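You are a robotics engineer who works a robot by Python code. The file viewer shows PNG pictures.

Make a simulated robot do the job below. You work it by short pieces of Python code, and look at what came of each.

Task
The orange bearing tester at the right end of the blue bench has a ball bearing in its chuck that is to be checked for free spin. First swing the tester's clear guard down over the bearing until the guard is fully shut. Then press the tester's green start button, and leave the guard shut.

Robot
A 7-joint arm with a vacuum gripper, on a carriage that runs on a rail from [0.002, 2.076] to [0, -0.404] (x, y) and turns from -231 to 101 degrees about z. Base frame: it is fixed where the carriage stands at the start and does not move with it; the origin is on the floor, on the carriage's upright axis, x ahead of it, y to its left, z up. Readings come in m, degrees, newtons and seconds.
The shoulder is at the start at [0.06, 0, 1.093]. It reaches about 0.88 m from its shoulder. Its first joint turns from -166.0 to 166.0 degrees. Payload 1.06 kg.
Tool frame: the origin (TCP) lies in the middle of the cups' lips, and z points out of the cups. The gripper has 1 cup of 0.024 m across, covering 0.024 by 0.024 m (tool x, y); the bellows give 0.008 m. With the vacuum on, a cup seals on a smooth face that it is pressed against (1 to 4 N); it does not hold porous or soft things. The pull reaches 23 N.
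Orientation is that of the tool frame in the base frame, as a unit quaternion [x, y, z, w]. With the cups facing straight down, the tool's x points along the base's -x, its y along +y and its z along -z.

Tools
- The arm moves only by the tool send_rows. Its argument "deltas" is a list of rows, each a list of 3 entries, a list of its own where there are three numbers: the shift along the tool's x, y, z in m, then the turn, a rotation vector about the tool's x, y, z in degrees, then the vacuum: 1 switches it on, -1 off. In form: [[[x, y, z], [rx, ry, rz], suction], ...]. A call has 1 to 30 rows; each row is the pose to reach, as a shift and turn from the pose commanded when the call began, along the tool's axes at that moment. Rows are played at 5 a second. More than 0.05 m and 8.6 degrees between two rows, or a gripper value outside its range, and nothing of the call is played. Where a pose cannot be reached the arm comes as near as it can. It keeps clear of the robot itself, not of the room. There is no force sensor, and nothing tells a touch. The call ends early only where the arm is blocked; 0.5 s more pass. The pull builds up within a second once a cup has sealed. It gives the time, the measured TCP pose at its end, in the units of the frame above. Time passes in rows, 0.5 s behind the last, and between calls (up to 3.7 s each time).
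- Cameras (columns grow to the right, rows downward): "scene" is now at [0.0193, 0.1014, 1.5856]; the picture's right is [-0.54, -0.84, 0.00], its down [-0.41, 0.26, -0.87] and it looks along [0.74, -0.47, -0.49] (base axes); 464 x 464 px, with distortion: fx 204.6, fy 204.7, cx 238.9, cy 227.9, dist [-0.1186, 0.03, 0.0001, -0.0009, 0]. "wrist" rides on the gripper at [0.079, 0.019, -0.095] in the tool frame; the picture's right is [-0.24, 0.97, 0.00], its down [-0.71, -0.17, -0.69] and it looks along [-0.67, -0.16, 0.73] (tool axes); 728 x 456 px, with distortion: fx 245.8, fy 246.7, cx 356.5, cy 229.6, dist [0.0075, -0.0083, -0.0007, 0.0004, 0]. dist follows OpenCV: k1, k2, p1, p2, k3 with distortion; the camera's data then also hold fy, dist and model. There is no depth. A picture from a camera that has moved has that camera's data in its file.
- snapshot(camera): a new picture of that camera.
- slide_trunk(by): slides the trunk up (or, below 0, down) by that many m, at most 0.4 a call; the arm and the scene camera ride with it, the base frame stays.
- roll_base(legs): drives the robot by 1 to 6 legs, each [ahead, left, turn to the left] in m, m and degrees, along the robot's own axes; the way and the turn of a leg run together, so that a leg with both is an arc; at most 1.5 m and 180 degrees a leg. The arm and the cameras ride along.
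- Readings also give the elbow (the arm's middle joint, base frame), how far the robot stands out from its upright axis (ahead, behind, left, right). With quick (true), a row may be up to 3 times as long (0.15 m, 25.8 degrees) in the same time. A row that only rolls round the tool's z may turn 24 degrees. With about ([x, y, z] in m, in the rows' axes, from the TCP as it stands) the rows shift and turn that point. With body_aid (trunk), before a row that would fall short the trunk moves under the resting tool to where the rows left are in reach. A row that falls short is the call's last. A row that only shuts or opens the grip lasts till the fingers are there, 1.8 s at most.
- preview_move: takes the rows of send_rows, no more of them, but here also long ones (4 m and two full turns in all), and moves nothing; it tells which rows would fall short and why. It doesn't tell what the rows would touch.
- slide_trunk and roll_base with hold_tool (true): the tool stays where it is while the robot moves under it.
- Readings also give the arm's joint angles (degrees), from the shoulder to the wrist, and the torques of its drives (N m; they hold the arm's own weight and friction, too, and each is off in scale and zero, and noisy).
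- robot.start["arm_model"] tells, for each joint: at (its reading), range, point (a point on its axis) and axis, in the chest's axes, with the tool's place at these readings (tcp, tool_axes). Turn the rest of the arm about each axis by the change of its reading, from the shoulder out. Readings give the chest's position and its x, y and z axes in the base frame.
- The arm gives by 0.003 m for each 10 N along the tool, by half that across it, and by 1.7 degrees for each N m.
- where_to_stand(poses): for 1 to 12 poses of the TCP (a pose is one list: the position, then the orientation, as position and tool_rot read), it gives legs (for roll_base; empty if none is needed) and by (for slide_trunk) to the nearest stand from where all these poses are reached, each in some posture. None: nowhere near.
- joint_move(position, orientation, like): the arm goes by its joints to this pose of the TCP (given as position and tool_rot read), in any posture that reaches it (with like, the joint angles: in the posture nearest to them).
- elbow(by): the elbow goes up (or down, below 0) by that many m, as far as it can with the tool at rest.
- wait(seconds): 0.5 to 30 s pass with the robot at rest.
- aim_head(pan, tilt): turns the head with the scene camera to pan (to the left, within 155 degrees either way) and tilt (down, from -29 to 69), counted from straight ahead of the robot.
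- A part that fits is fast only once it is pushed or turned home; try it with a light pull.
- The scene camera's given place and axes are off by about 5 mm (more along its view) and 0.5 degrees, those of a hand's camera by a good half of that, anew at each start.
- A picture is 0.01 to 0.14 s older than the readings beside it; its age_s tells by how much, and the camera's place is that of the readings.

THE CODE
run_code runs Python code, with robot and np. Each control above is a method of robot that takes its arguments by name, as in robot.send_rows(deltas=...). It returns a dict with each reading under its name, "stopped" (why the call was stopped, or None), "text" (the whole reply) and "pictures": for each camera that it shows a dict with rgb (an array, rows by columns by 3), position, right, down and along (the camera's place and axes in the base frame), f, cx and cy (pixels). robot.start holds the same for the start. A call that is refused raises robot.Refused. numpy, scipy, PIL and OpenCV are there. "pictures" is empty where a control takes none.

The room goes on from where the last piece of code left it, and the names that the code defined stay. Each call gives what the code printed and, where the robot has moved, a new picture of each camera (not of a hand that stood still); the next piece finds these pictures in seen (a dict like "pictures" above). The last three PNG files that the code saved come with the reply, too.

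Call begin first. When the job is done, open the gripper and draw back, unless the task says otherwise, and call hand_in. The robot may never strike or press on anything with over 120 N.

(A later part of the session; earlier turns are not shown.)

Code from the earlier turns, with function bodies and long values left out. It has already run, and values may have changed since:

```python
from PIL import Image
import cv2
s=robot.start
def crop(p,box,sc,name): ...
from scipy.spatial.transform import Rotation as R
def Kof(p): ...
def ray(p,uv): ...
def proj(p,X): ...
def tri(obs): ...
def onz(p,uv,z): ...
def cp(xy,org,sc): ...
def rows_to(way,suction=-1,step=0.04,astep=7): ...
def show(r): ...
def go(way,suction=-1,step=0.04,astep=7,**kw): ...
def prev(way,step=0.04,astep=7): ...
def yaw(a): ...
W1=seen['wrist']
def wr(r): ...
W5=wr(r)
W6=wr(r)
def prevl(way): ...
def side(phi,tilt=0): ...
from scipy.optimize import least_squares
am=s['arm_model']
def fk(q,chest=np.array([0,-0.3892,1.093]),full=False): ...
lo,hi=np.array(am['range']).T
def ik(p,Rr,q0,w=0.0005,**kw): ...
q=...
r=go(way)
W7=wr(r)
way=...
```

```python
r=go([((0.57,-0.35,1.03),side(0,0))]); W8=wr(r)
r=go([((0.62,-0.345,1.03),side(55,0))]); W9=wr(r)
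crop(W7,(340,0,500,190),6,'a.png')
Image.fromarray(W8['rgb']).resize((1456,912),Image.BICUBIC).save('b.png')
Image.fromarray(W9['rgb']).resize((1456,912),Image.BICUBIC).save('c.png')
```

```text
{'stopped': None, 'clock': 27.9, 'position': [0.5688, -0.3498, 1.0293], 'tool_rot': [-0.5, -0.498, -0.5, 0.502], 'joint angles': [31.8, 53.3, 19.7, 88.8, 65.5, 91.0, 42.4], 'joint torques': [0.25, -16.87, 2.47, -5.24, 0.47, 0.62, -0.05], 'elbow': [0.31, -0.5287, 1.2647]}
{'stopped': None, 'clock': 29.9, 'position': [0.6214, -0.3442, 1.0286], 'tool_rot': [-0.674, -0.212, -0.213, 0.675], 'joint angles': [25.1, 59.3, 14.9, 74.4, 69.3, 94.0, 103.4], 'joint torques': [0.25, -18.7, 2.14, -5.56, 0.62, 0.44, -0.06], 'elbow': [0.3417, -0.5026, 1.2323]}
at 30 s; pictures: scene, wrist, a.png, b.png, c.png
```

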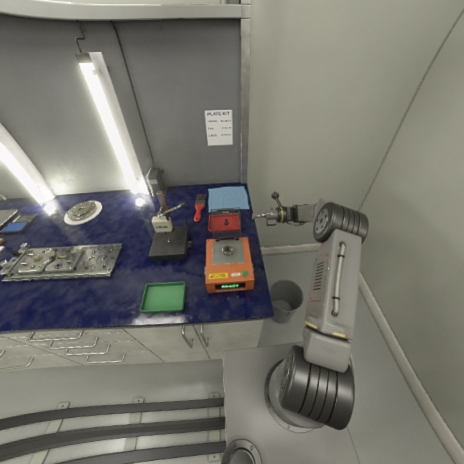

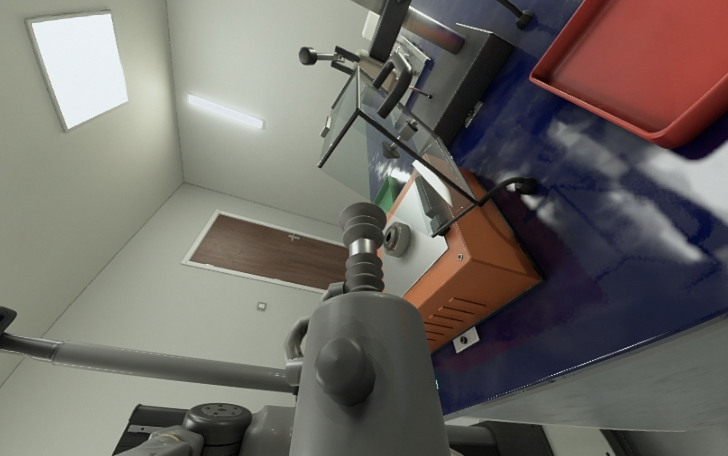

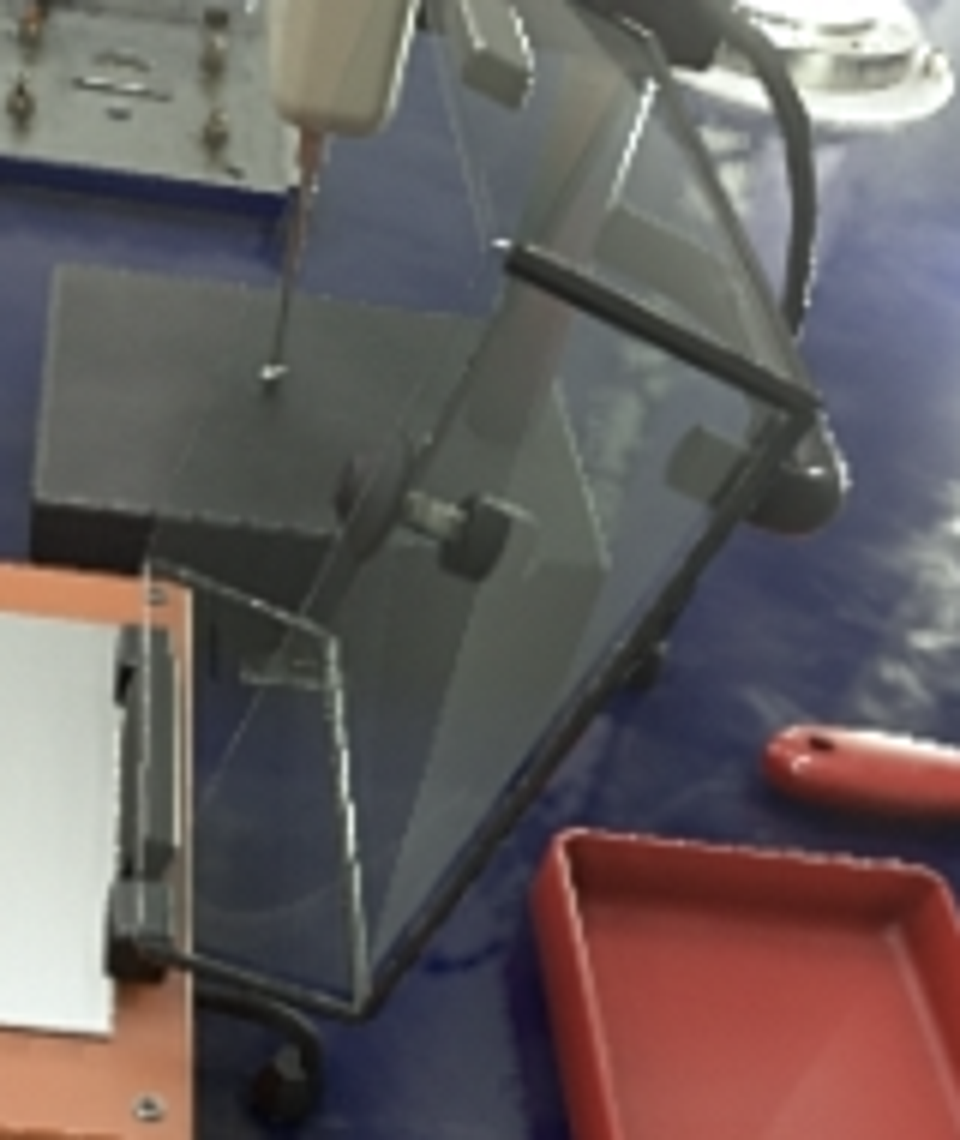

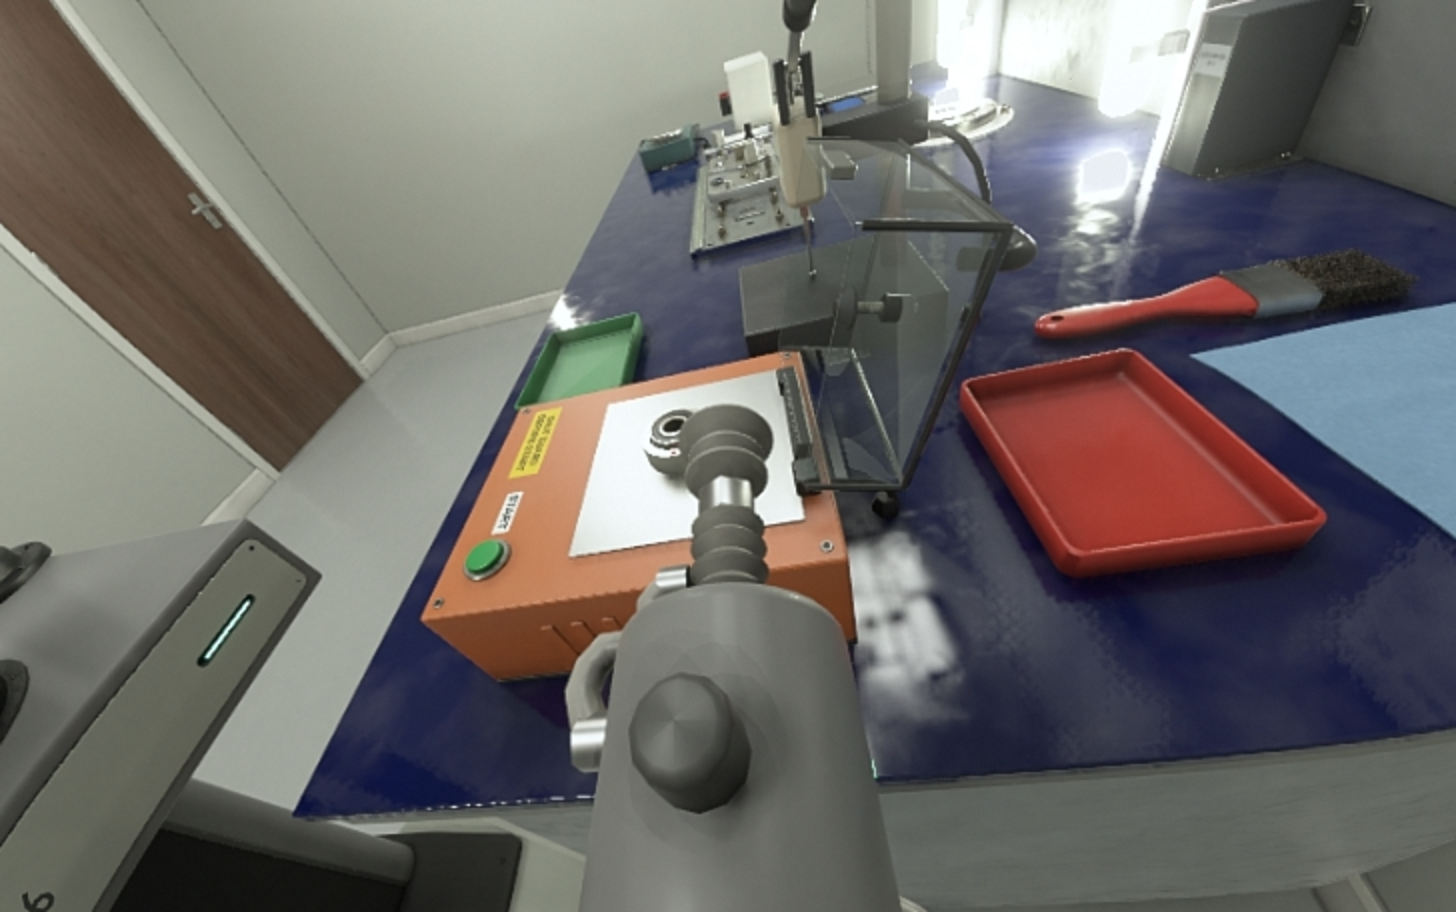

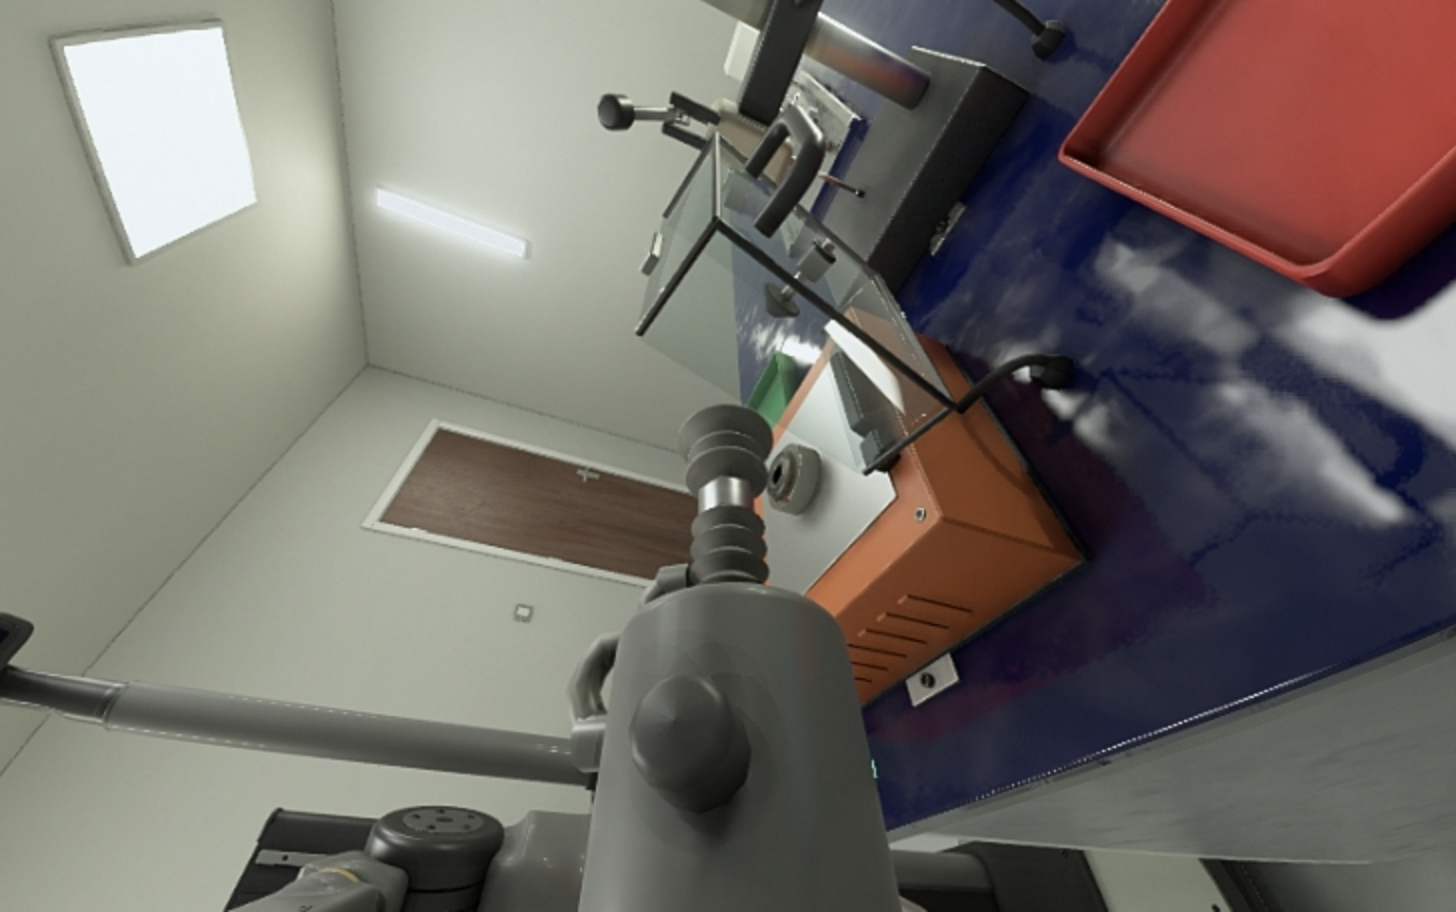

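```python
def cropg(p,box,sc,name,gam=0.7):
    a=(255*(p['rgb']/255.)**gam).astype(np.uint8)
    im=Image.fromarray(a).crop(box)
    im=im.resize((int(im.width*sc),int(im.height*sc)),Image.BICUBIC); im.save(name)
cropg(W8,(370,90,530,290),6,'a.png')
cropg(W9,(305,90,505,280),6,'b.png')
cropg(W6,(400,200,480,310),10,'c.png')
```

```text
at 30 s; pictures: a.png, b.png, c.png
```

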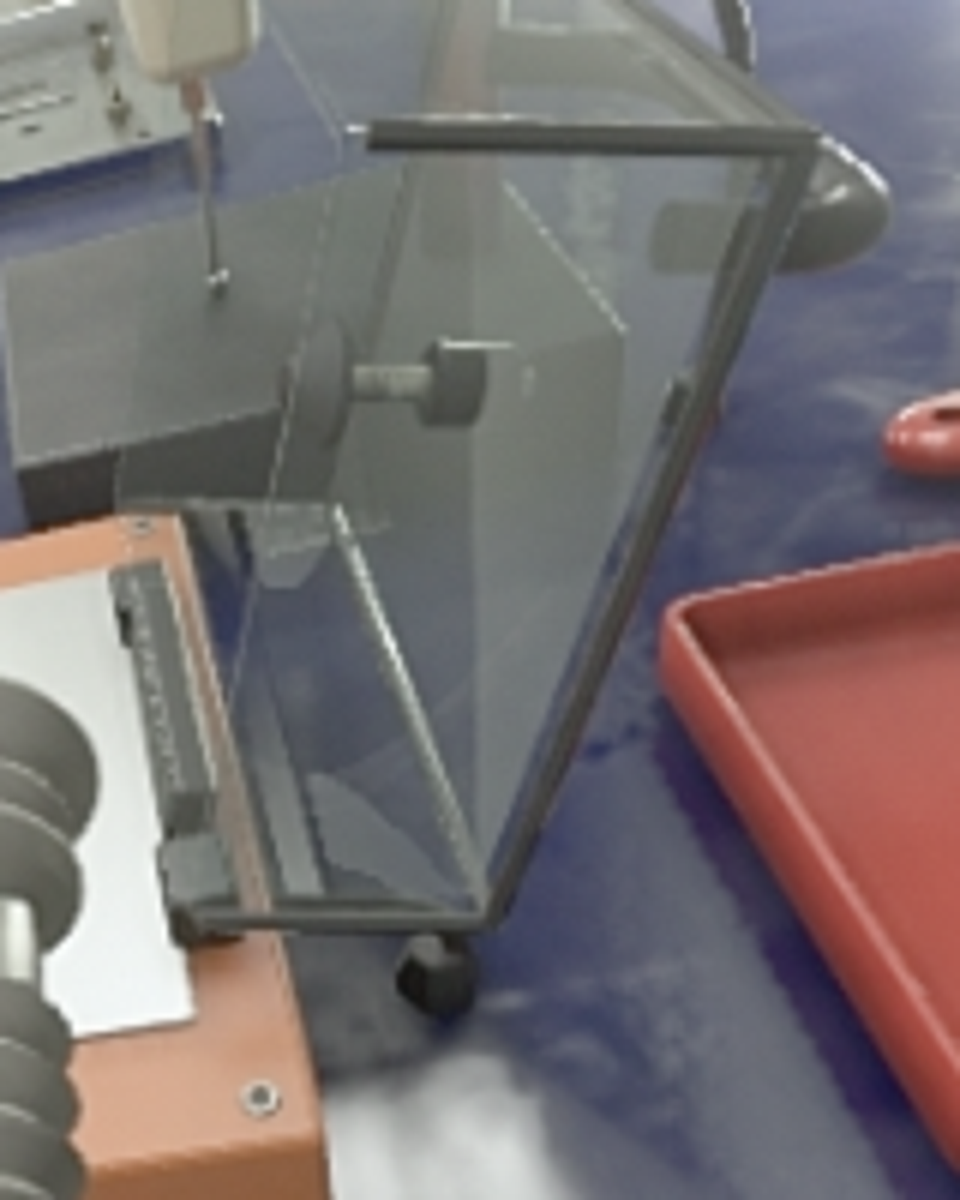

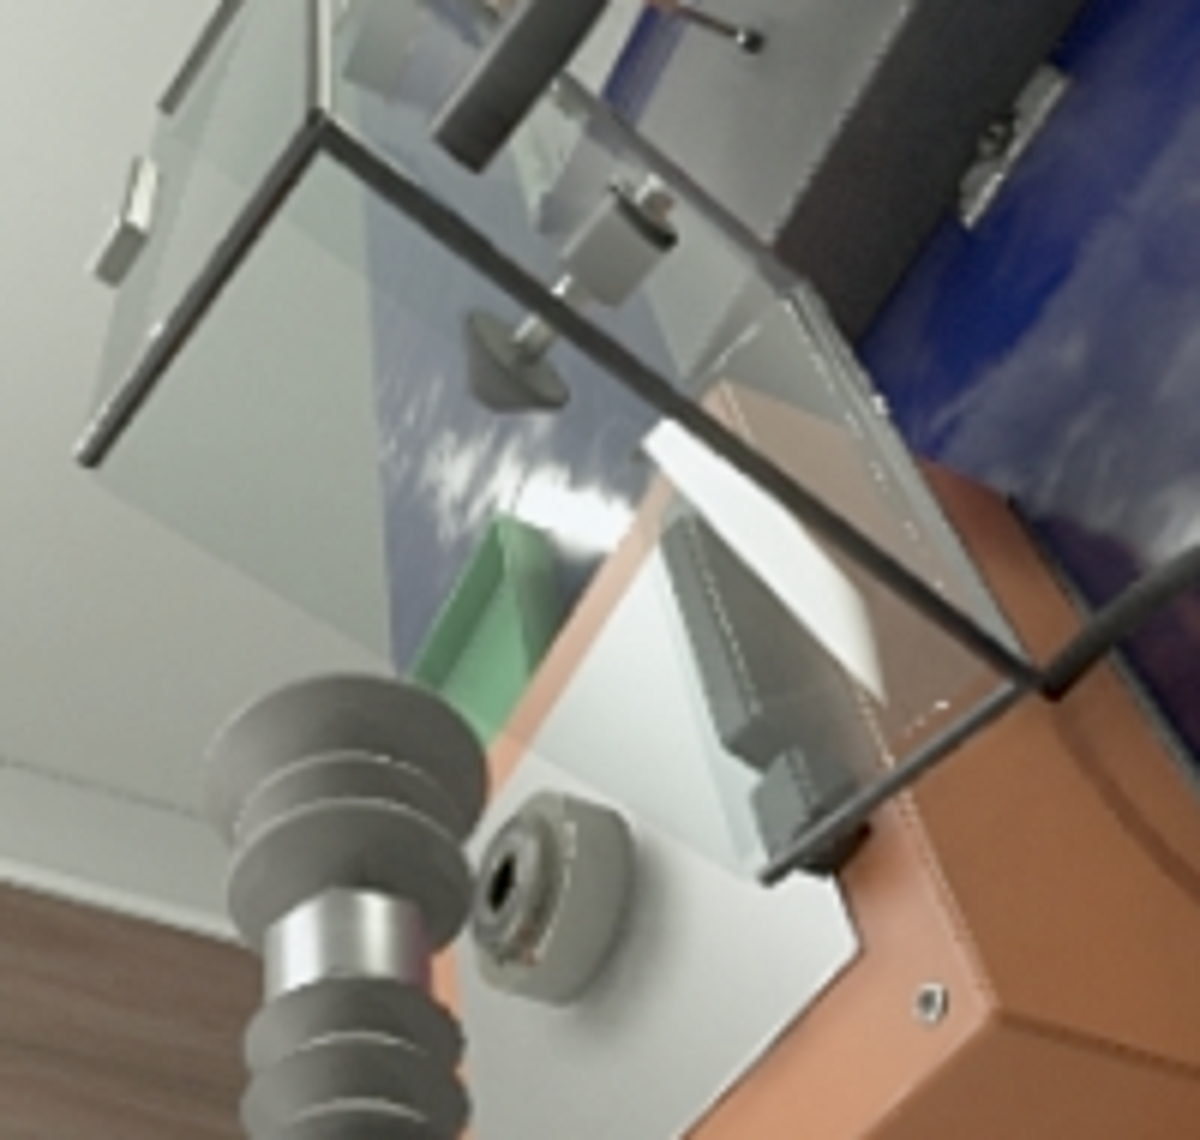

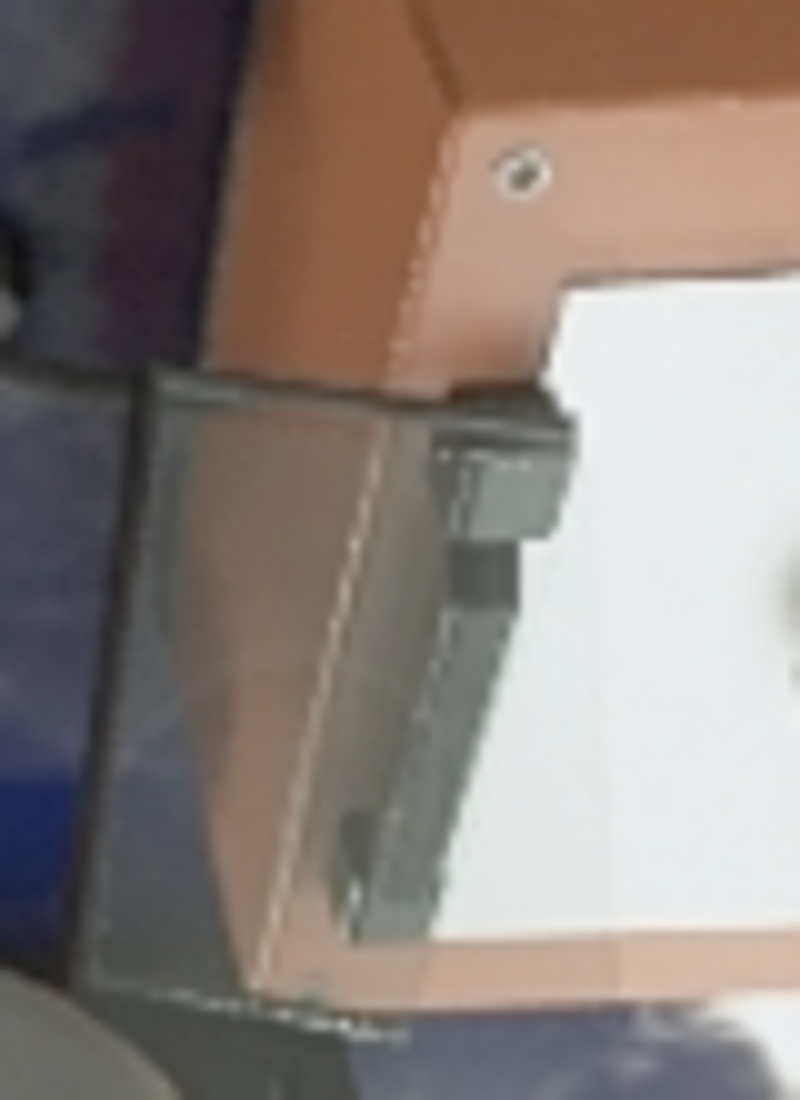

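```python
V={'1':W1,'5':W5,'6':W6,'7':W7,'8':W8,'9':W9}
c1=lambda x,y:('1',cp((x,y),(390,160),6)); c7=lambda x,y:('7',cp((x,y),(340,0),6)); c8=lambda x,y:('8',cp((x,y),(370,90),6)); c9=lambda x,y:('9',cp((x,y),(305,90),6)); c6=lambda x,y:('6',cp((x,y),(400,200),10))
rot=lambda k,x,y:(k,(727-((x+.5)/2-.5),455-((y+.5)/2-.5))); x2=lambda k,x,y:(k,cp((x,y),(0,0),2))
O={'scBR':[c1(50,273),c7(148,1108),c8(260,1098),c9(930,1002),c6(523,174),rot('5',831,459)],
'scBL':[c1(743,139),c7(157,596),c8(141,526)],
'plBR':[c1(116,238),c7(110,1035),c8(195,1018),c9(860,948),c6(562,290),rot('5',809,438)],
'gA':[c1(248,810),c7(817,405),c8(812,138),c9(318,115),rot('5',1012,217)],
'gB':[c7(507,257),c8(368,133),c9(85,460),c1(250,742),rot('5',921,196),rot('6',531,211)],
'gC':[c1(160,385),c7(360,1015),c8(495,925),c9(1035,685),c6(145,372),rot('5',887,414)],
'gD':[c9(765,880),c6(572,428),c8(195,915),c7(140,945),c1(148,295)],
'gAl':[c1(838,738),c7(645,35),x2('9',717,133)],
'gCl':[c1(640,310),c7(335,638),c8(338,508),c9(800,285),c6(75,985)],
'scFR':[('1',(373,46)),rot('5',454,502),rot('6',162,498),x2('8',438,603),('7',(174,166))],
'scFL':[rot('5',508,327),rot('6',321,322),x2('8',526,411)],
'plFR':[('1',(399.5,115.5)),rot('5',596,461),rot('6',315,467),x2('8',570,556),('7',(247,161))],
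'plFL':[('1',(520,86)),rot('5',603,329),rot('6',409,331),x2('8',609,404),('7',(271,94))],
'btn':[('1',(400,65)),rot('5',499,460),rot('6',222,459),x2('8',483,556),('7',(199,150))]}
def adj(p,m,e=np.zeros(6)):
    M=np.array([p['right'],p['down'],p['along']]).T
    q=dict(p);q['position']=np.array(p['position'])+M@(m[:3]+e[:3])
    M2=M@R.from_rotvec(m[3:]+e[3:]).as_matrix()
    q['right'],q['down'],q['along']=M2.T
    return q
def bundle(O,V):
    ks=list(O);vs=list(V)
    X0=np.array([tri([(V[v],uv) for v,uv in O[k]])[0] for k in ks])
    def f(x):
        m=x[:6];E=x[6:6+6*len(vs)].reshape(-1,6);X=x[6+6*len(vs):].reshape(-1,3)
        C={v:adj(V[v],m,E[i]) for i,v in enumerate(vs)}
        res=[(proj(C[v],X[j])[0]-uv)/0.7 for j,k in enumerate(ks) for v,uv in O[k]]
        return np.r_[np.concatenate(res),m[:3]/0.003,m[3:]/np.radians(.35),(E[:,:3]/0.0006).ravel(),(E[:,3:]/np.radians(.15)).ravel()]
    o=least_squares(f,np.r_[np.zeros(6+6*len(vs)),X0.ravel()],loss='soft_l1',x_scale=0.001)
    x=o.x;X=x[6+6*len(vs):].reshape(-1,3);i=0
    for j,k in enumerate(ks):
        n=len(O[k]);print(k,X[j],X0[j],np.linalg.norm(o.fun[i:i+2*n].reshape(-1,2),axis=1).round(1)*.7);i+=2*n
    print('mount',x[:3],np.degrees(x[3:6]))
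    return x[:6],dict(zip(ks,X))
mnt,P=bundle(O,V)
```

```text
scBR [ 0.5913 -0.3167  0.935 ] [ 0.5918 -0.316   0.9345] [0.49 0.21 0.14 0.7  0.21 0.63]
scBL [ 0.5907 -0.1629  0.935 ] [ 0.5946 -0.1599  0.9319] [0.28 0.35 0.35]
plBR [ 0.584  -0.3007  0.9354] [ 0.5846 -0.3     0.9348] [0.28 0.14 0.07 0.35 0.42 0.84]
gA [ 0.6562 -0.2969  1.0454] [ 0.6574 -0.2946  1.043 ] [0.35 0.7  0.56 0.07 0.49]
gB [ 0.6149 -0.2973  1.0559] [ 0.6152 -0.2957  1.0541] [0.21 0.14 0.   0.28 0.14 0.28]
gC [ 0.6283 -0.2961  0.9407] [ 0.6285 -0.2949  0.9399] [0.77 0.49 0.77 0.98 0.56 1.05]
gD [ 0.5873 -0.2966  0.9524] [ 0.589  -0.2971  0.9527] [0.28 0.7  0.91 0.21 0.98]
gAl [ 0.6557 -0.1813  1.0456] [ 0.6574 -0.1802  1.0435] [0.42 1.19 0.84]
gCl [ 0.6288 -0.1831  0.9431] [ 0.6297 -0.1838  0.9426] [0.28 0.84 0.42 0.21 0.91]
scFR [ 0.4024 -0.3169  0.9345] [ 0.4046 -0.3158  0.9343] [0.49 0.14 0.35 0.14 0.77]
scFL [ 0.4019 -0.162   0.9342] [ 0.3993 -0.1574  0.9312] [0.42 0.91 0.28]
plFR [ 0.469  -0.3011  0.9353] [ 0.4706 -0.2999  0.9349] [0.35 0.49 0.63 0.14 0.14]
plFL [ 0.4688 -0.1784  0.9358] [ 0.4701 -0.1778  0.9354] [0.28 0.49 0.49 0.35 0.91]
btn [ 0.4215 -0.2958  0.9389] [ 0.4233 -0.2946  0.9385] [0.91 0.35 0.21 0.14 0.42]
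mount [-0.0031 -0.0008 -0.0028] [ 0.0731 -0.0596 -0.0815]
at 30 s; pictures: none, as the robot has not moved
```

```python
A={k:adj(v,mnt) for k,v in V.items()}
def ony(p,uv,y):
    o,d=ray(p,uv);return o+d*(y-o[1])/d[1]
for v,uv in [c6(452,385),c6(548,385),c9(835,875),c9(870,830),c8(243,938),c8(178,945),c7(165,980),c7(110,975)]:
    print(v,onz(A[v],uv,0.935))
def overlay(p,segs,box,sc,name,gam=0.7):
    a=(255*(p['rgb']/255.)**gam).astype(np.uint8)
    im=np.array(Image.fromarray(a).crop(box).resize((int((box[2]-box[0])*sc),int((box[3]-box[1])*sc)),Image.BICUBIC))
    for sg in segs:
        uv=(proj(p,np.array(sg,float))-np.array(box[:2])+.5)*sc-.5
        cv2.polylines(im,[uv.round().astype(np.int32)],False,(255,0,255),1,cv2.LINE_AA)
    Image.fromarray(im).save(name)
H=np.array([0.5885,0,0.9415])
def blk(y0,y1,h=0.005):
    out=[]
    for y in(y0,y1): out.append([[H[0]-h,y,0.935],[H[0]-h,y,H[2]+h],[H[0]+h,y,H[2]+h],[H[0]+h,y,0.935],[H[0]-h,y,0.935]])
    return out
segs=[[[H[0],-0.30,H[2]],[H[0],-0.18,H[2]]]]+blk(-0.287,-0.273)
overlay(A['9'],segs,(400,165,470,250),12,'a.png',0.5)
overlay(A['8'],segs,(370,175,440,260),12,'b.png',0.5)
overlay(A['1'],segs,(410,170,505,220),12,'c.png',0.5)
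```

```text
6 [ 0.5935 -0.2868  0.935 ]
6 [ 0.583  -0.2861  0.935 ]
9 [ 0.5836 -0.2857  0.935 ]
9 [ 0.5924 -0.2849  0.935 ]
8 [ 0.5931 -0.2858  0.935 ]
8 [ 0.583  -0.2851  0.935 ]
7 [ 0.5939 -0.2852  0.935 ]
7 [ 0.5837 -0.2854  0.935 ]
at 30 s; pictures: a.png, b.png, c.png
```

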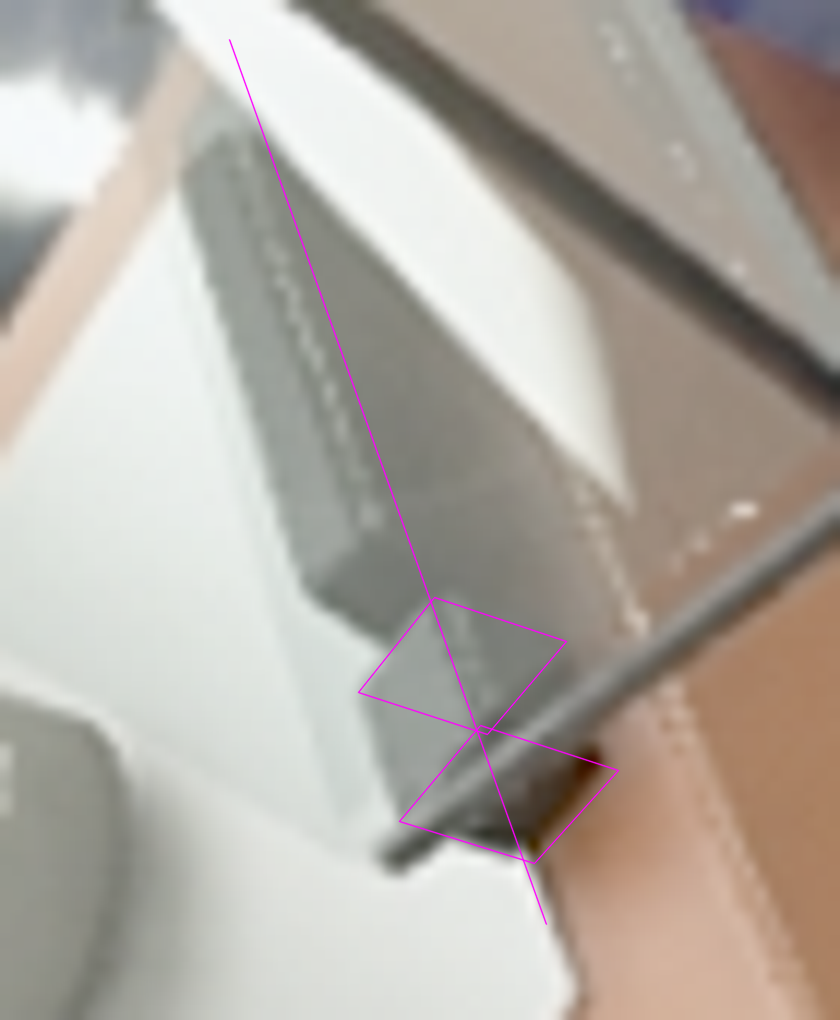

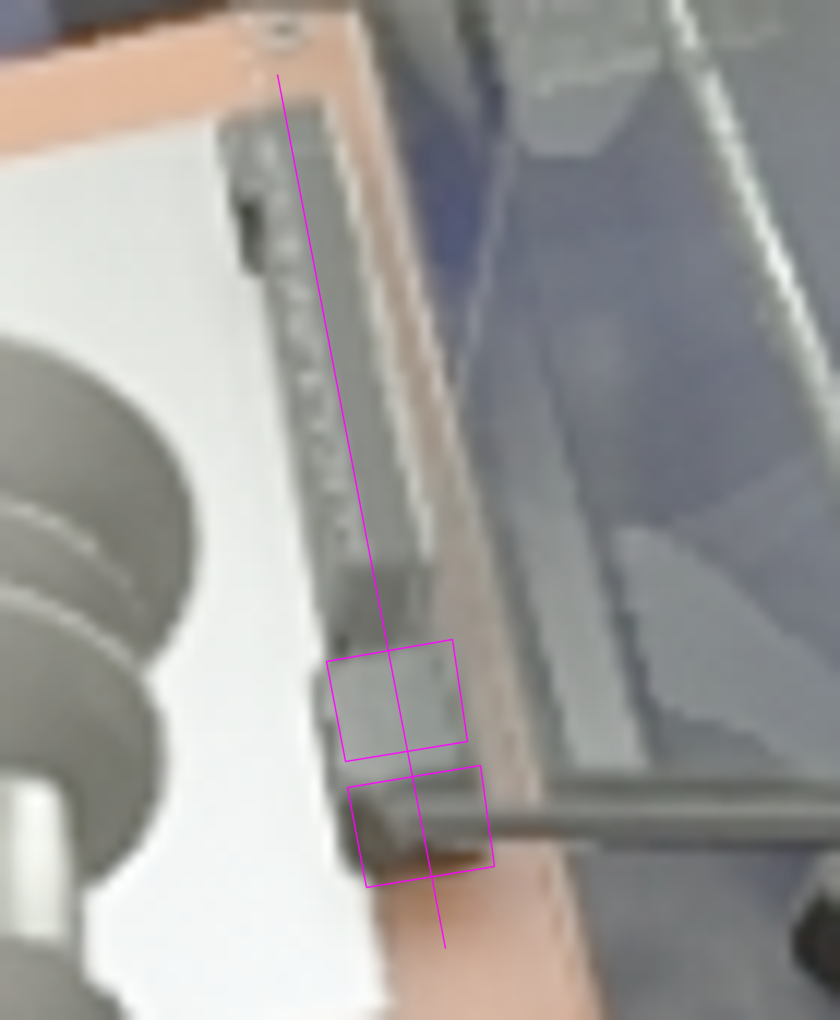

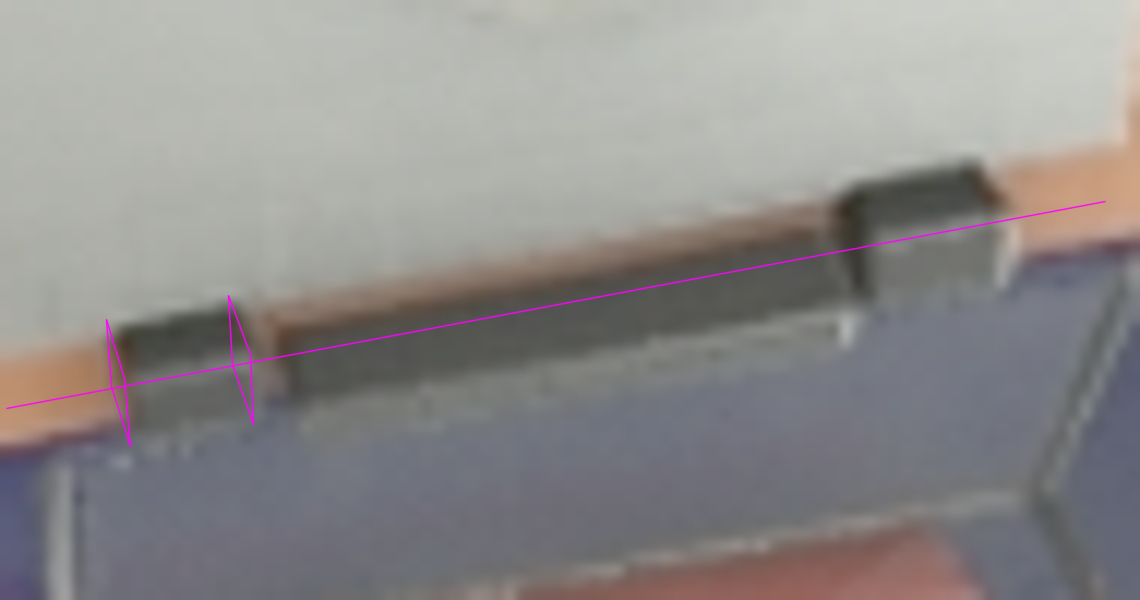

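```python
H=np.array([0.5885,0,0.9412])
G0=np.array([0.6296,-0.297,1.0288])
def gp(th,y):
    Q=R.from_euler('y',th-105,degrees=True)
    p=H+Q.apply(G0-H);p[1]=y
    return p,Q*side(58,0)
prevl([gp(105,-0.305)]+[gp(t,-0.295) for t in range(105,-6,-10)])
print(gp(0,-0.295)[0])
r=go([gp(105,-0.325),gp(105,-0.305)],step=0.01);W10=wr(r)
def guard_segs(th):
    Q=R.from_euler('y',th-105,degrees=True)
    pts=[H+Q.apply(P[k]-H) for k in('gA','gB','gD','gC','gA')]
    r_=np.array(pts);r_[:,1]=-0.297;l=r_.copy();l[:,1]=-0.182
    return [r_,l]+[[r_[i],l[i]] for i in range(4)]
c=gp(105,-0.297)[0];circ=[c+0.012*np.array([np.cos(a),0,np.sin(a)]) for a in np.linspace(0,2*np.pi,30)]
overlay(adj(W10,mnt),guard_segs(105)+[circ],(260,80,540,320),4,'a.png')
```

```text
every row is in reach
[ 0.4932 -0.295   0.9582]
{'stopped': None, 'clock': 31.3, 'position': [0.6315, -0.3039, 1.0276], 'tool_rot': [-0.678, -0.195, -0.196, 0.681], 'joint angles': [21.8, 59.8, 16.2, 74.2, 71.1, 90.5, 106.4], 'joint torques': [0.1, -18.82, 2.27, -5.57, 0.59, 0.49, -0.03], 'elbow': [0.3477, -0.4912, 1.2309]}
at 31 s; pictures: scene, wrist, a.png
```

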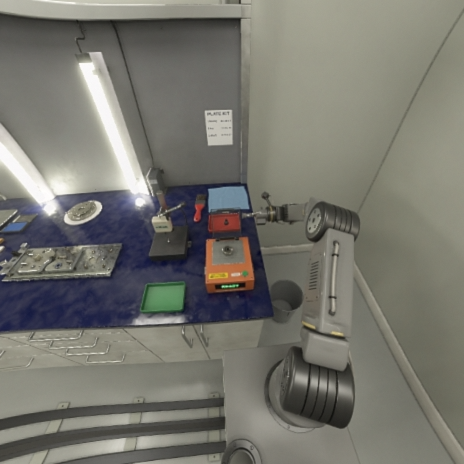

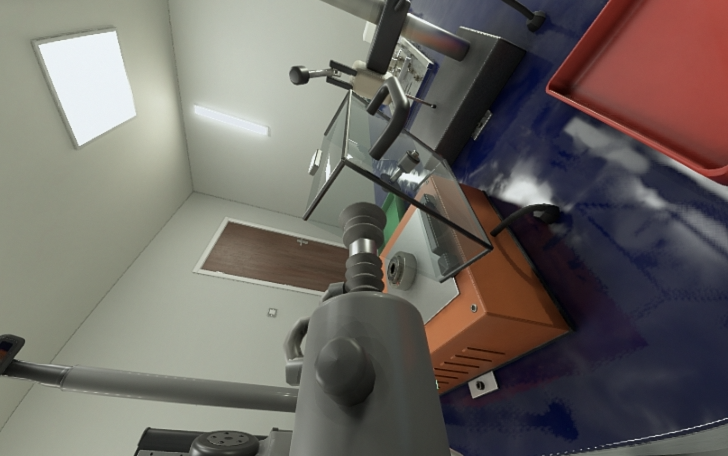

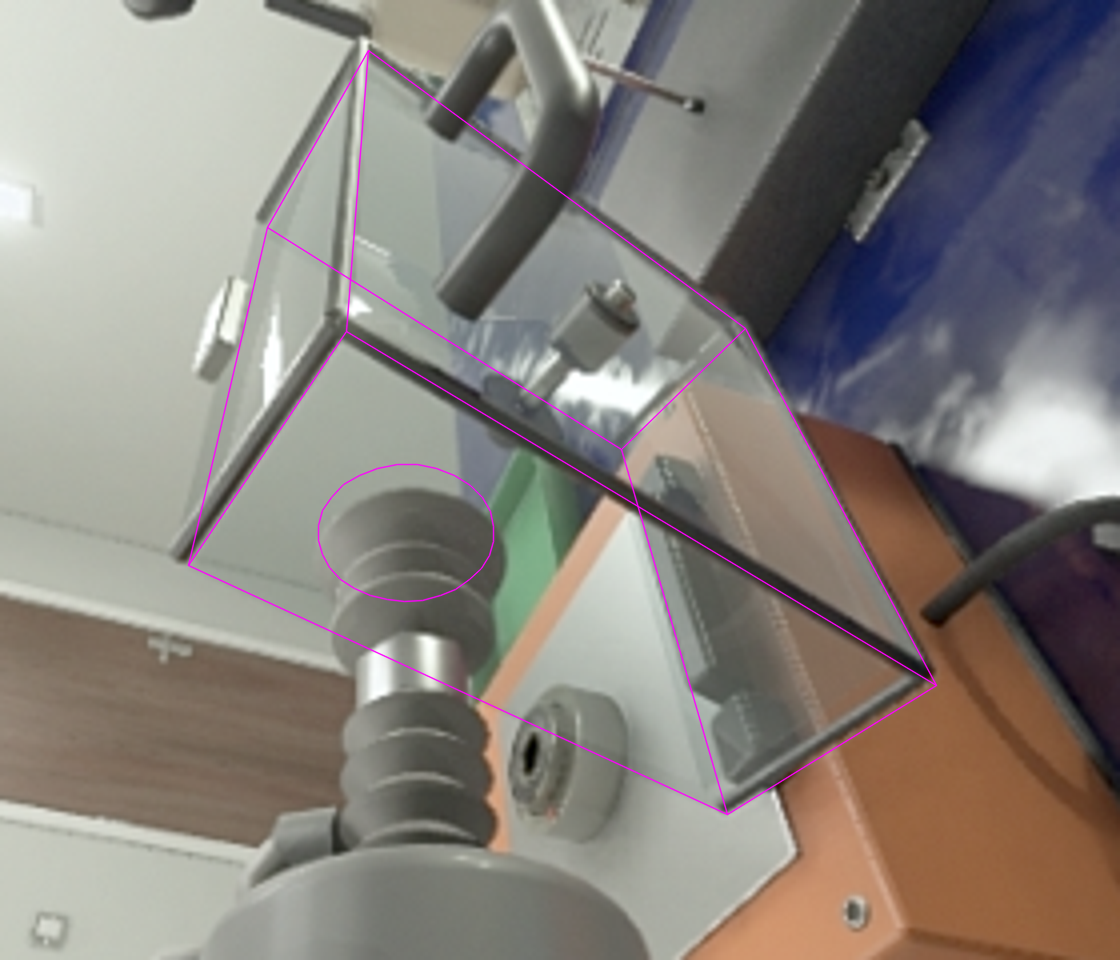

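```python
r=go([gp(105,-0.300),gp(105,-0.2945),gp(105,-0.2945),gp(105,-0.2945)],suction=1,step=0.002)
print(r['text'])
r=robot.wait(seconds=1);print(r['text'])
W11=wr(r)
overlay(adj(W11,mnt),guard_segs(105)+[circ],(260,80,540,320),4,'a.png')
```

```text
{'stopped': None, 'clock': 32.9, 'position': [0.6295, -0.298, 1.0278], 'tool_rot': [0.68, 0.194, 0.194, -0.68], 'joint angles': [21.3, 59.3, 16.4, 75.0, 71.4, 89.5, 106.5], 'joint torques': [-18.11, -17.68, 11.85, -2.51, 0.78, 0.19, -0.06], 'elbow': [0.3471, -0.4853, 1.2308]}
clock: 32.9
position: [0.6295, -0.298, 1.0278]
tool_rot: [0.68, 0.194, 0.194, -0.68]
joint angles: [21.3, 59.3, 16.4, 75.0, 71.4, 89.5, 106.5]
joint torques: [-18.11, -17.68, 11.85, -2.51, 0.78, 0.19, -0.06]
elbow: [0.3471, -0.4853, 1.2308]
joints allow a turn about the tool's z of: [60.0, -330.0]
trunk travel left (down, up): [-0.501, 0.089]
robot x, y, heading: [-0.0011, -0.3858, 0.5]
stands out: [0.733, 0.223, 2.675, 0.227]
chest position: [-0.001, -0.3888, 1.0951]
chest axes: [[1.0, 0.0076, 0.0002], [-0.0076, 1.0, 0.0006], [-0.0002, -0.0006, 1.0]]
head pan, tilt: [-5.0, 45.0]
clock: 33.9
position: [0.6318, -0.2965, 1.0271]
tool_rot: [0.68, 0.193, 0.194, -0.68]
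joint angles: [21.2, 59.3, 16.4, 75.0, 71.4, 89.5, 106.5]
joint torques: [-17.47, -17.7, 11.61, -2.57, 0.76, 0.25, -0.04]
elbow: [0.3453, -0.4815, 1.234]
trunk travel left (down, up): [-0.501, 0.089]
robot x, y, heading: [-0.0011, -0.3857, 0.5]
stands out: [0.733, 0.223, 2.675, 0.227]
chest position: [-0.001, -0.3886, 1.0951]
chest axes: [[1.0, 0.0078, 0.0001], [-0.0078, 1.0, 0.0005], [-0.0001, -0.0005, 1.0]]
head pan, tilt: [-5.0, 45.0]
at 34 s; pictures: scene, wrist, a.png
```

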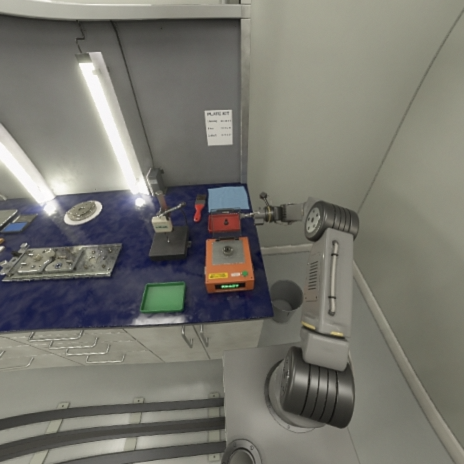

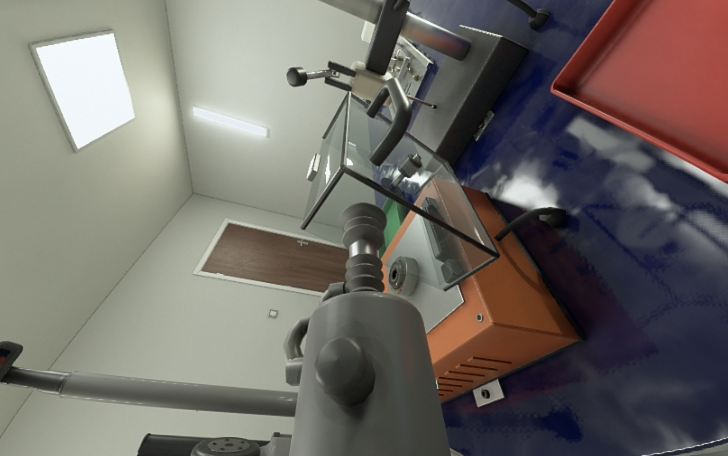

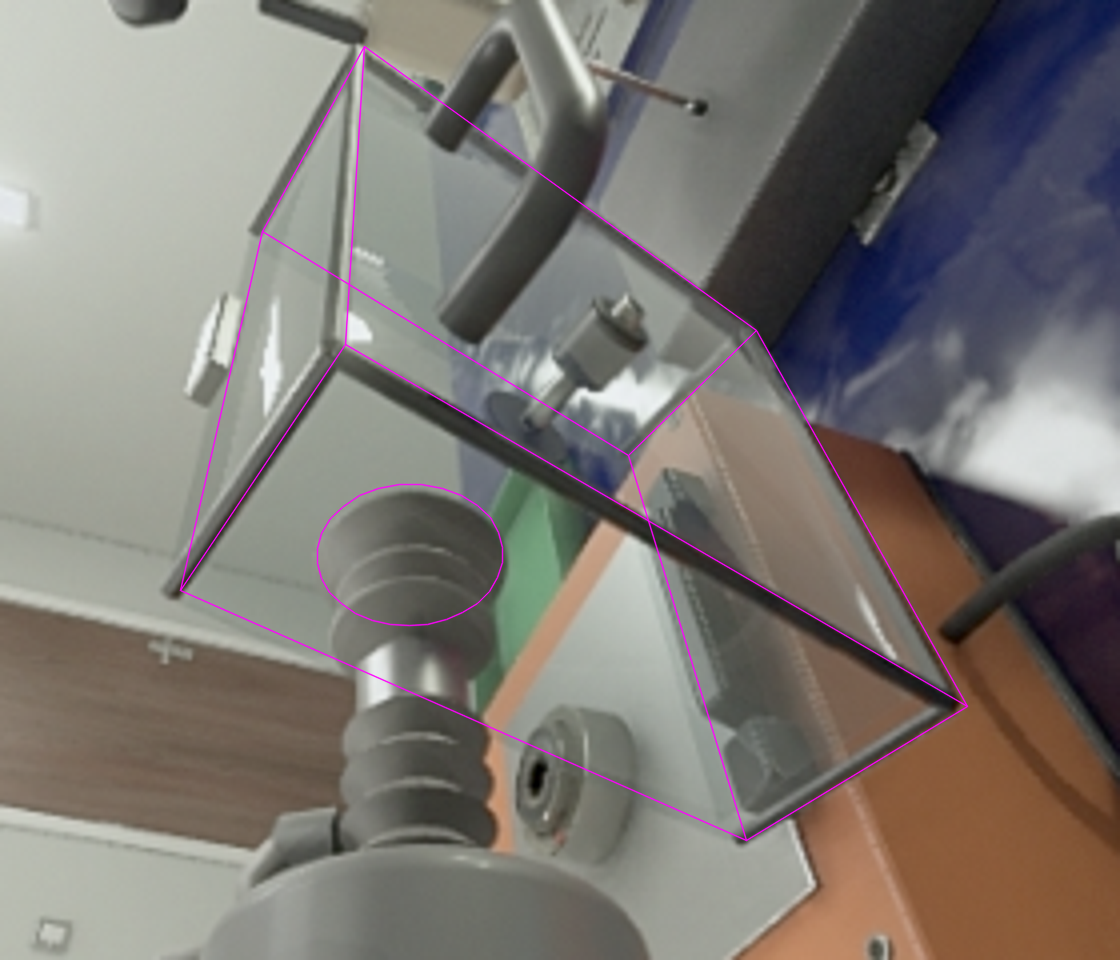

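```python
r=go([gp(105,-0.297)],suction=1,step=0.002)
```

```text
{'stopped': None, 'clock': 34.5, 'position': [0.6318, -0.2962, 1.0271], 'tool_rot': [0.68, 0.194, 0.193, -0.68], 'joint angles': [21.2, 59.4, 16.4, 74.9, 71.4, 89.6, 106.6], 'joint torques': [-13.54, -17.66, 9.98, -4.16, 1.02, 0.12, -0.03], 'elbow': [0.3456, -0.4863, 1.2329]}
at 35 s; pictures: scene, wrist
```

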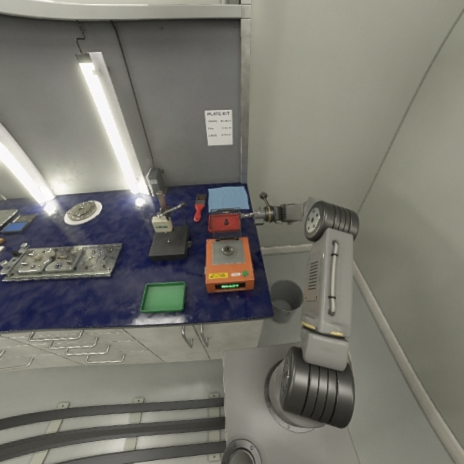

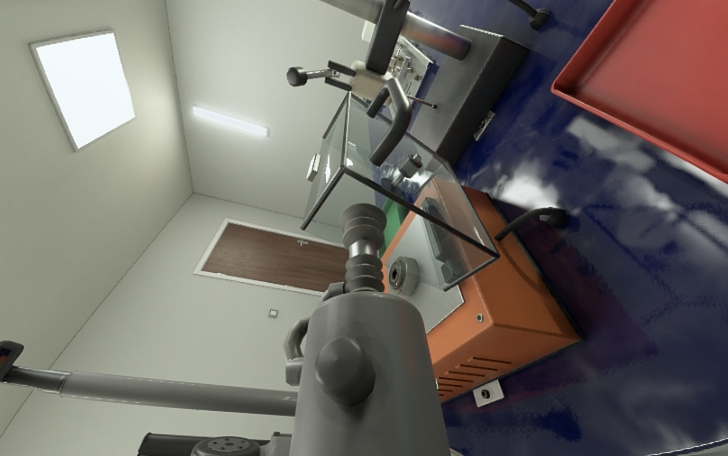

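```python
def jac(q):
    P0,M0=fk(q);J=np.zeros((6,7))
    for i in range(7):
        qq=np.array(q,float);qq[i]+=0.01
        P1,M1=fk(qq);J[:3,i]=(P1-P0)/np.radians(.01);J[3:,i]=R.from_matrix(M1@M0.T).as_rotvec()/np.radians(.01)
    return J
t0=np.array([0.1, -18.82, 2.27, -5.57, 0.59, 0.49, -0.03])
q=[21.2, 59.4, 16.4, 74.9, 71.4, 89.6, 106.6]
J=jac(q)
for t in ([-18.11, -17.68, 11.85, -2.51, 0.78, 0.19, -0.06],[-17.47, -17.7, 11.61, -2.57, 0.76, 0.25, -0.04],[-13.54, -17.66, 9.98, -4.16, 1.02, 0.12, -0.03]):
    d=np.array(t)-t0
    F=np.linalg.lstsq(J[:3].T,d,rcond=None)[0];print(F,J[:3].T@F-d)
W12=seen['wrist']
ims=[Image.fromarray(w['rgb']).crop((325,190,405,305)).resize((480,690),Image.BICUBIC) for w in (W10,W11,W12)]
Image.fromarray(np.hstack([np.array(i) for i in ims])).save('a.png')
```

```text
[ 2.7111 31.4104 -1.5174] [ 0.5178  0.2095  0.7863  0.1787 -0.0858 -0.2744  0.03  ]
[ 2.3756 30.3402 -1.4016] [ 0.4595  0.1666  0.6947  0.1719 -0.0919 -0.2704  0.01  ]
[ 4.9731 24.301  -1.3049] [ 0.2024 -0.2295  0.2099  0.4375  0.0097 -0.5169  0.    ]
at 35 s; pictures: a.png
```

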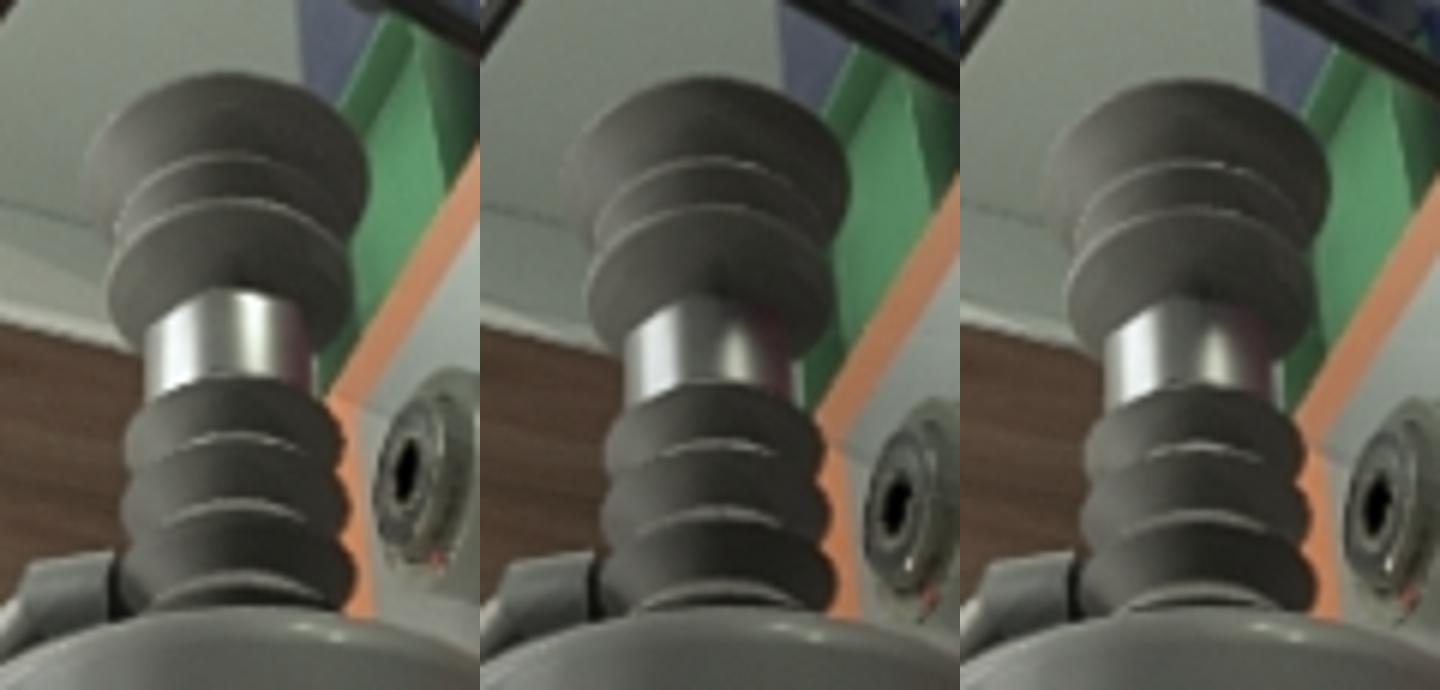

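```python
def force(r,t0=t0):
    J=jac(r['joint angles']);d=np.array(r['joint torques'])-t0
    return np.linalg.lstsq(J[:3].T,d,rcond=None)[0]
r=robot.wait(seconds=0.5);show(r);print(force(r))
r=go([gp(105,-0.2985)],suction=1,step=0.002);print(force(r))
r=robot.wait(seconds=0.5);show(r);print(force(r))
```

```text
{'stopped': None, 'clock': 35.0, 'position': [0.6318, -0.2963, 1.0271], 'tool_rot': [0.68, 0.194, 0.193, -0.68], 'joint angles': [21.2, 59.4, 16.4, 74.9, 71.4, 89.6, 106.6], 'joint torques': [-14.15, -18.06, 9.81, -3.84, 1.09, 0.05, -0.03], 'elbow': [0.3456, -0.4863, 1.2329]}
[ 4.5111 24.88   -1.0678]
{'stopped': None, 'clock': 35.3, 'position': [0.6318, -0.2963, 1.0271], 'tool_rot': [0.68, 0.194, 0.193, -0.68], 'joint angles': [21.2, 59.4, 16.4, 74.9, 71.4, 89.6, 106.6], 'joint torques': [-12.66, -18.0, 9.3, -4.13, 0.94, 0.17, -0.02], 'elbow': [0.3468, -0.487, 1.2321]}
[ 4.0559 22.4695 -0.9338]
{'stopped': None, 'clock': 35.8, 'position': [0.6318, -0.2964, 1.0271], 'tool_rot': [0.68, 0.194, 0.193, -0.68], 'joint angles': [21.2, 59.4, 16.4, 74.9, 71.3, 89.6, 106.6], 'joint torques': [-13.27, -18.09, 9.37, -4.02, 1.04, 0.12, -0.02], 'elbow': [0.3468, -0.487, 1.2321]}
[ 4.2668 23.3538 -0.9708]
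at 36 s; pictures: scene, wrist
```

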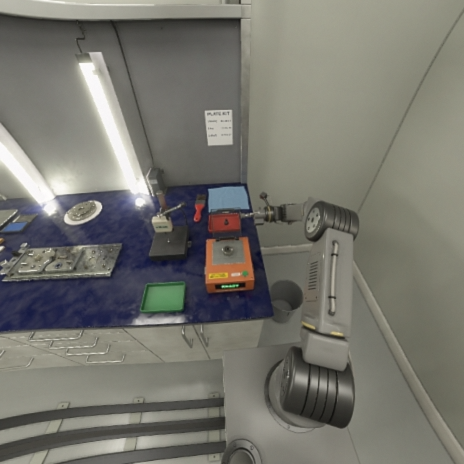

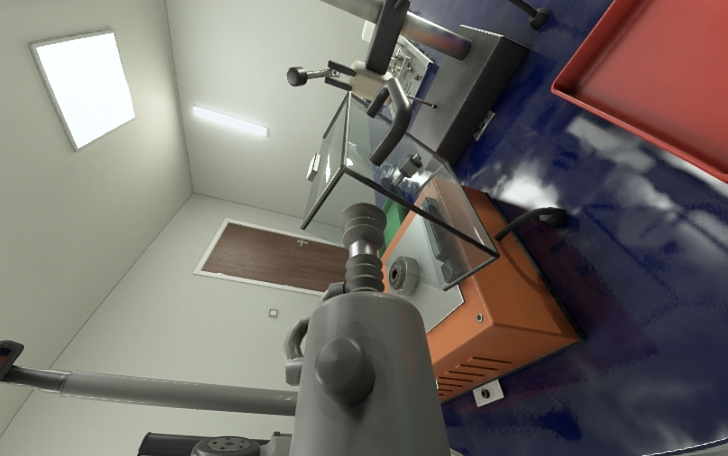

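```python
r=go([gp(t,-0.2975) for t in np.arange(103,84,-2)],suction=1);print(force(r))
W13=wr(r)
overlay(adj(W13,mnt),guard_segs(85),(260,80,540,320),4,'a.png')
```

```text
{'stopped': None, 'clock': 38.1, 'position': [0.5988, -0.2974, 1.0365], 'tool_rot': [0.637, 0.31, 0.312, -0.634], 'joint angles': [24.4, 54.1, 18.5, 84.8, 70.6, 87.8, 82.5], 'joint torques': [-12.52, -16.5, 9.83, -1.37, -0.06, 0.95, 0.11], 'elbow': [0.3285, -0.4938, 1.261]}
[-3.5245 22.8132 -2.9861]
at 38 s; pictures: scene, wrist, a.png
```

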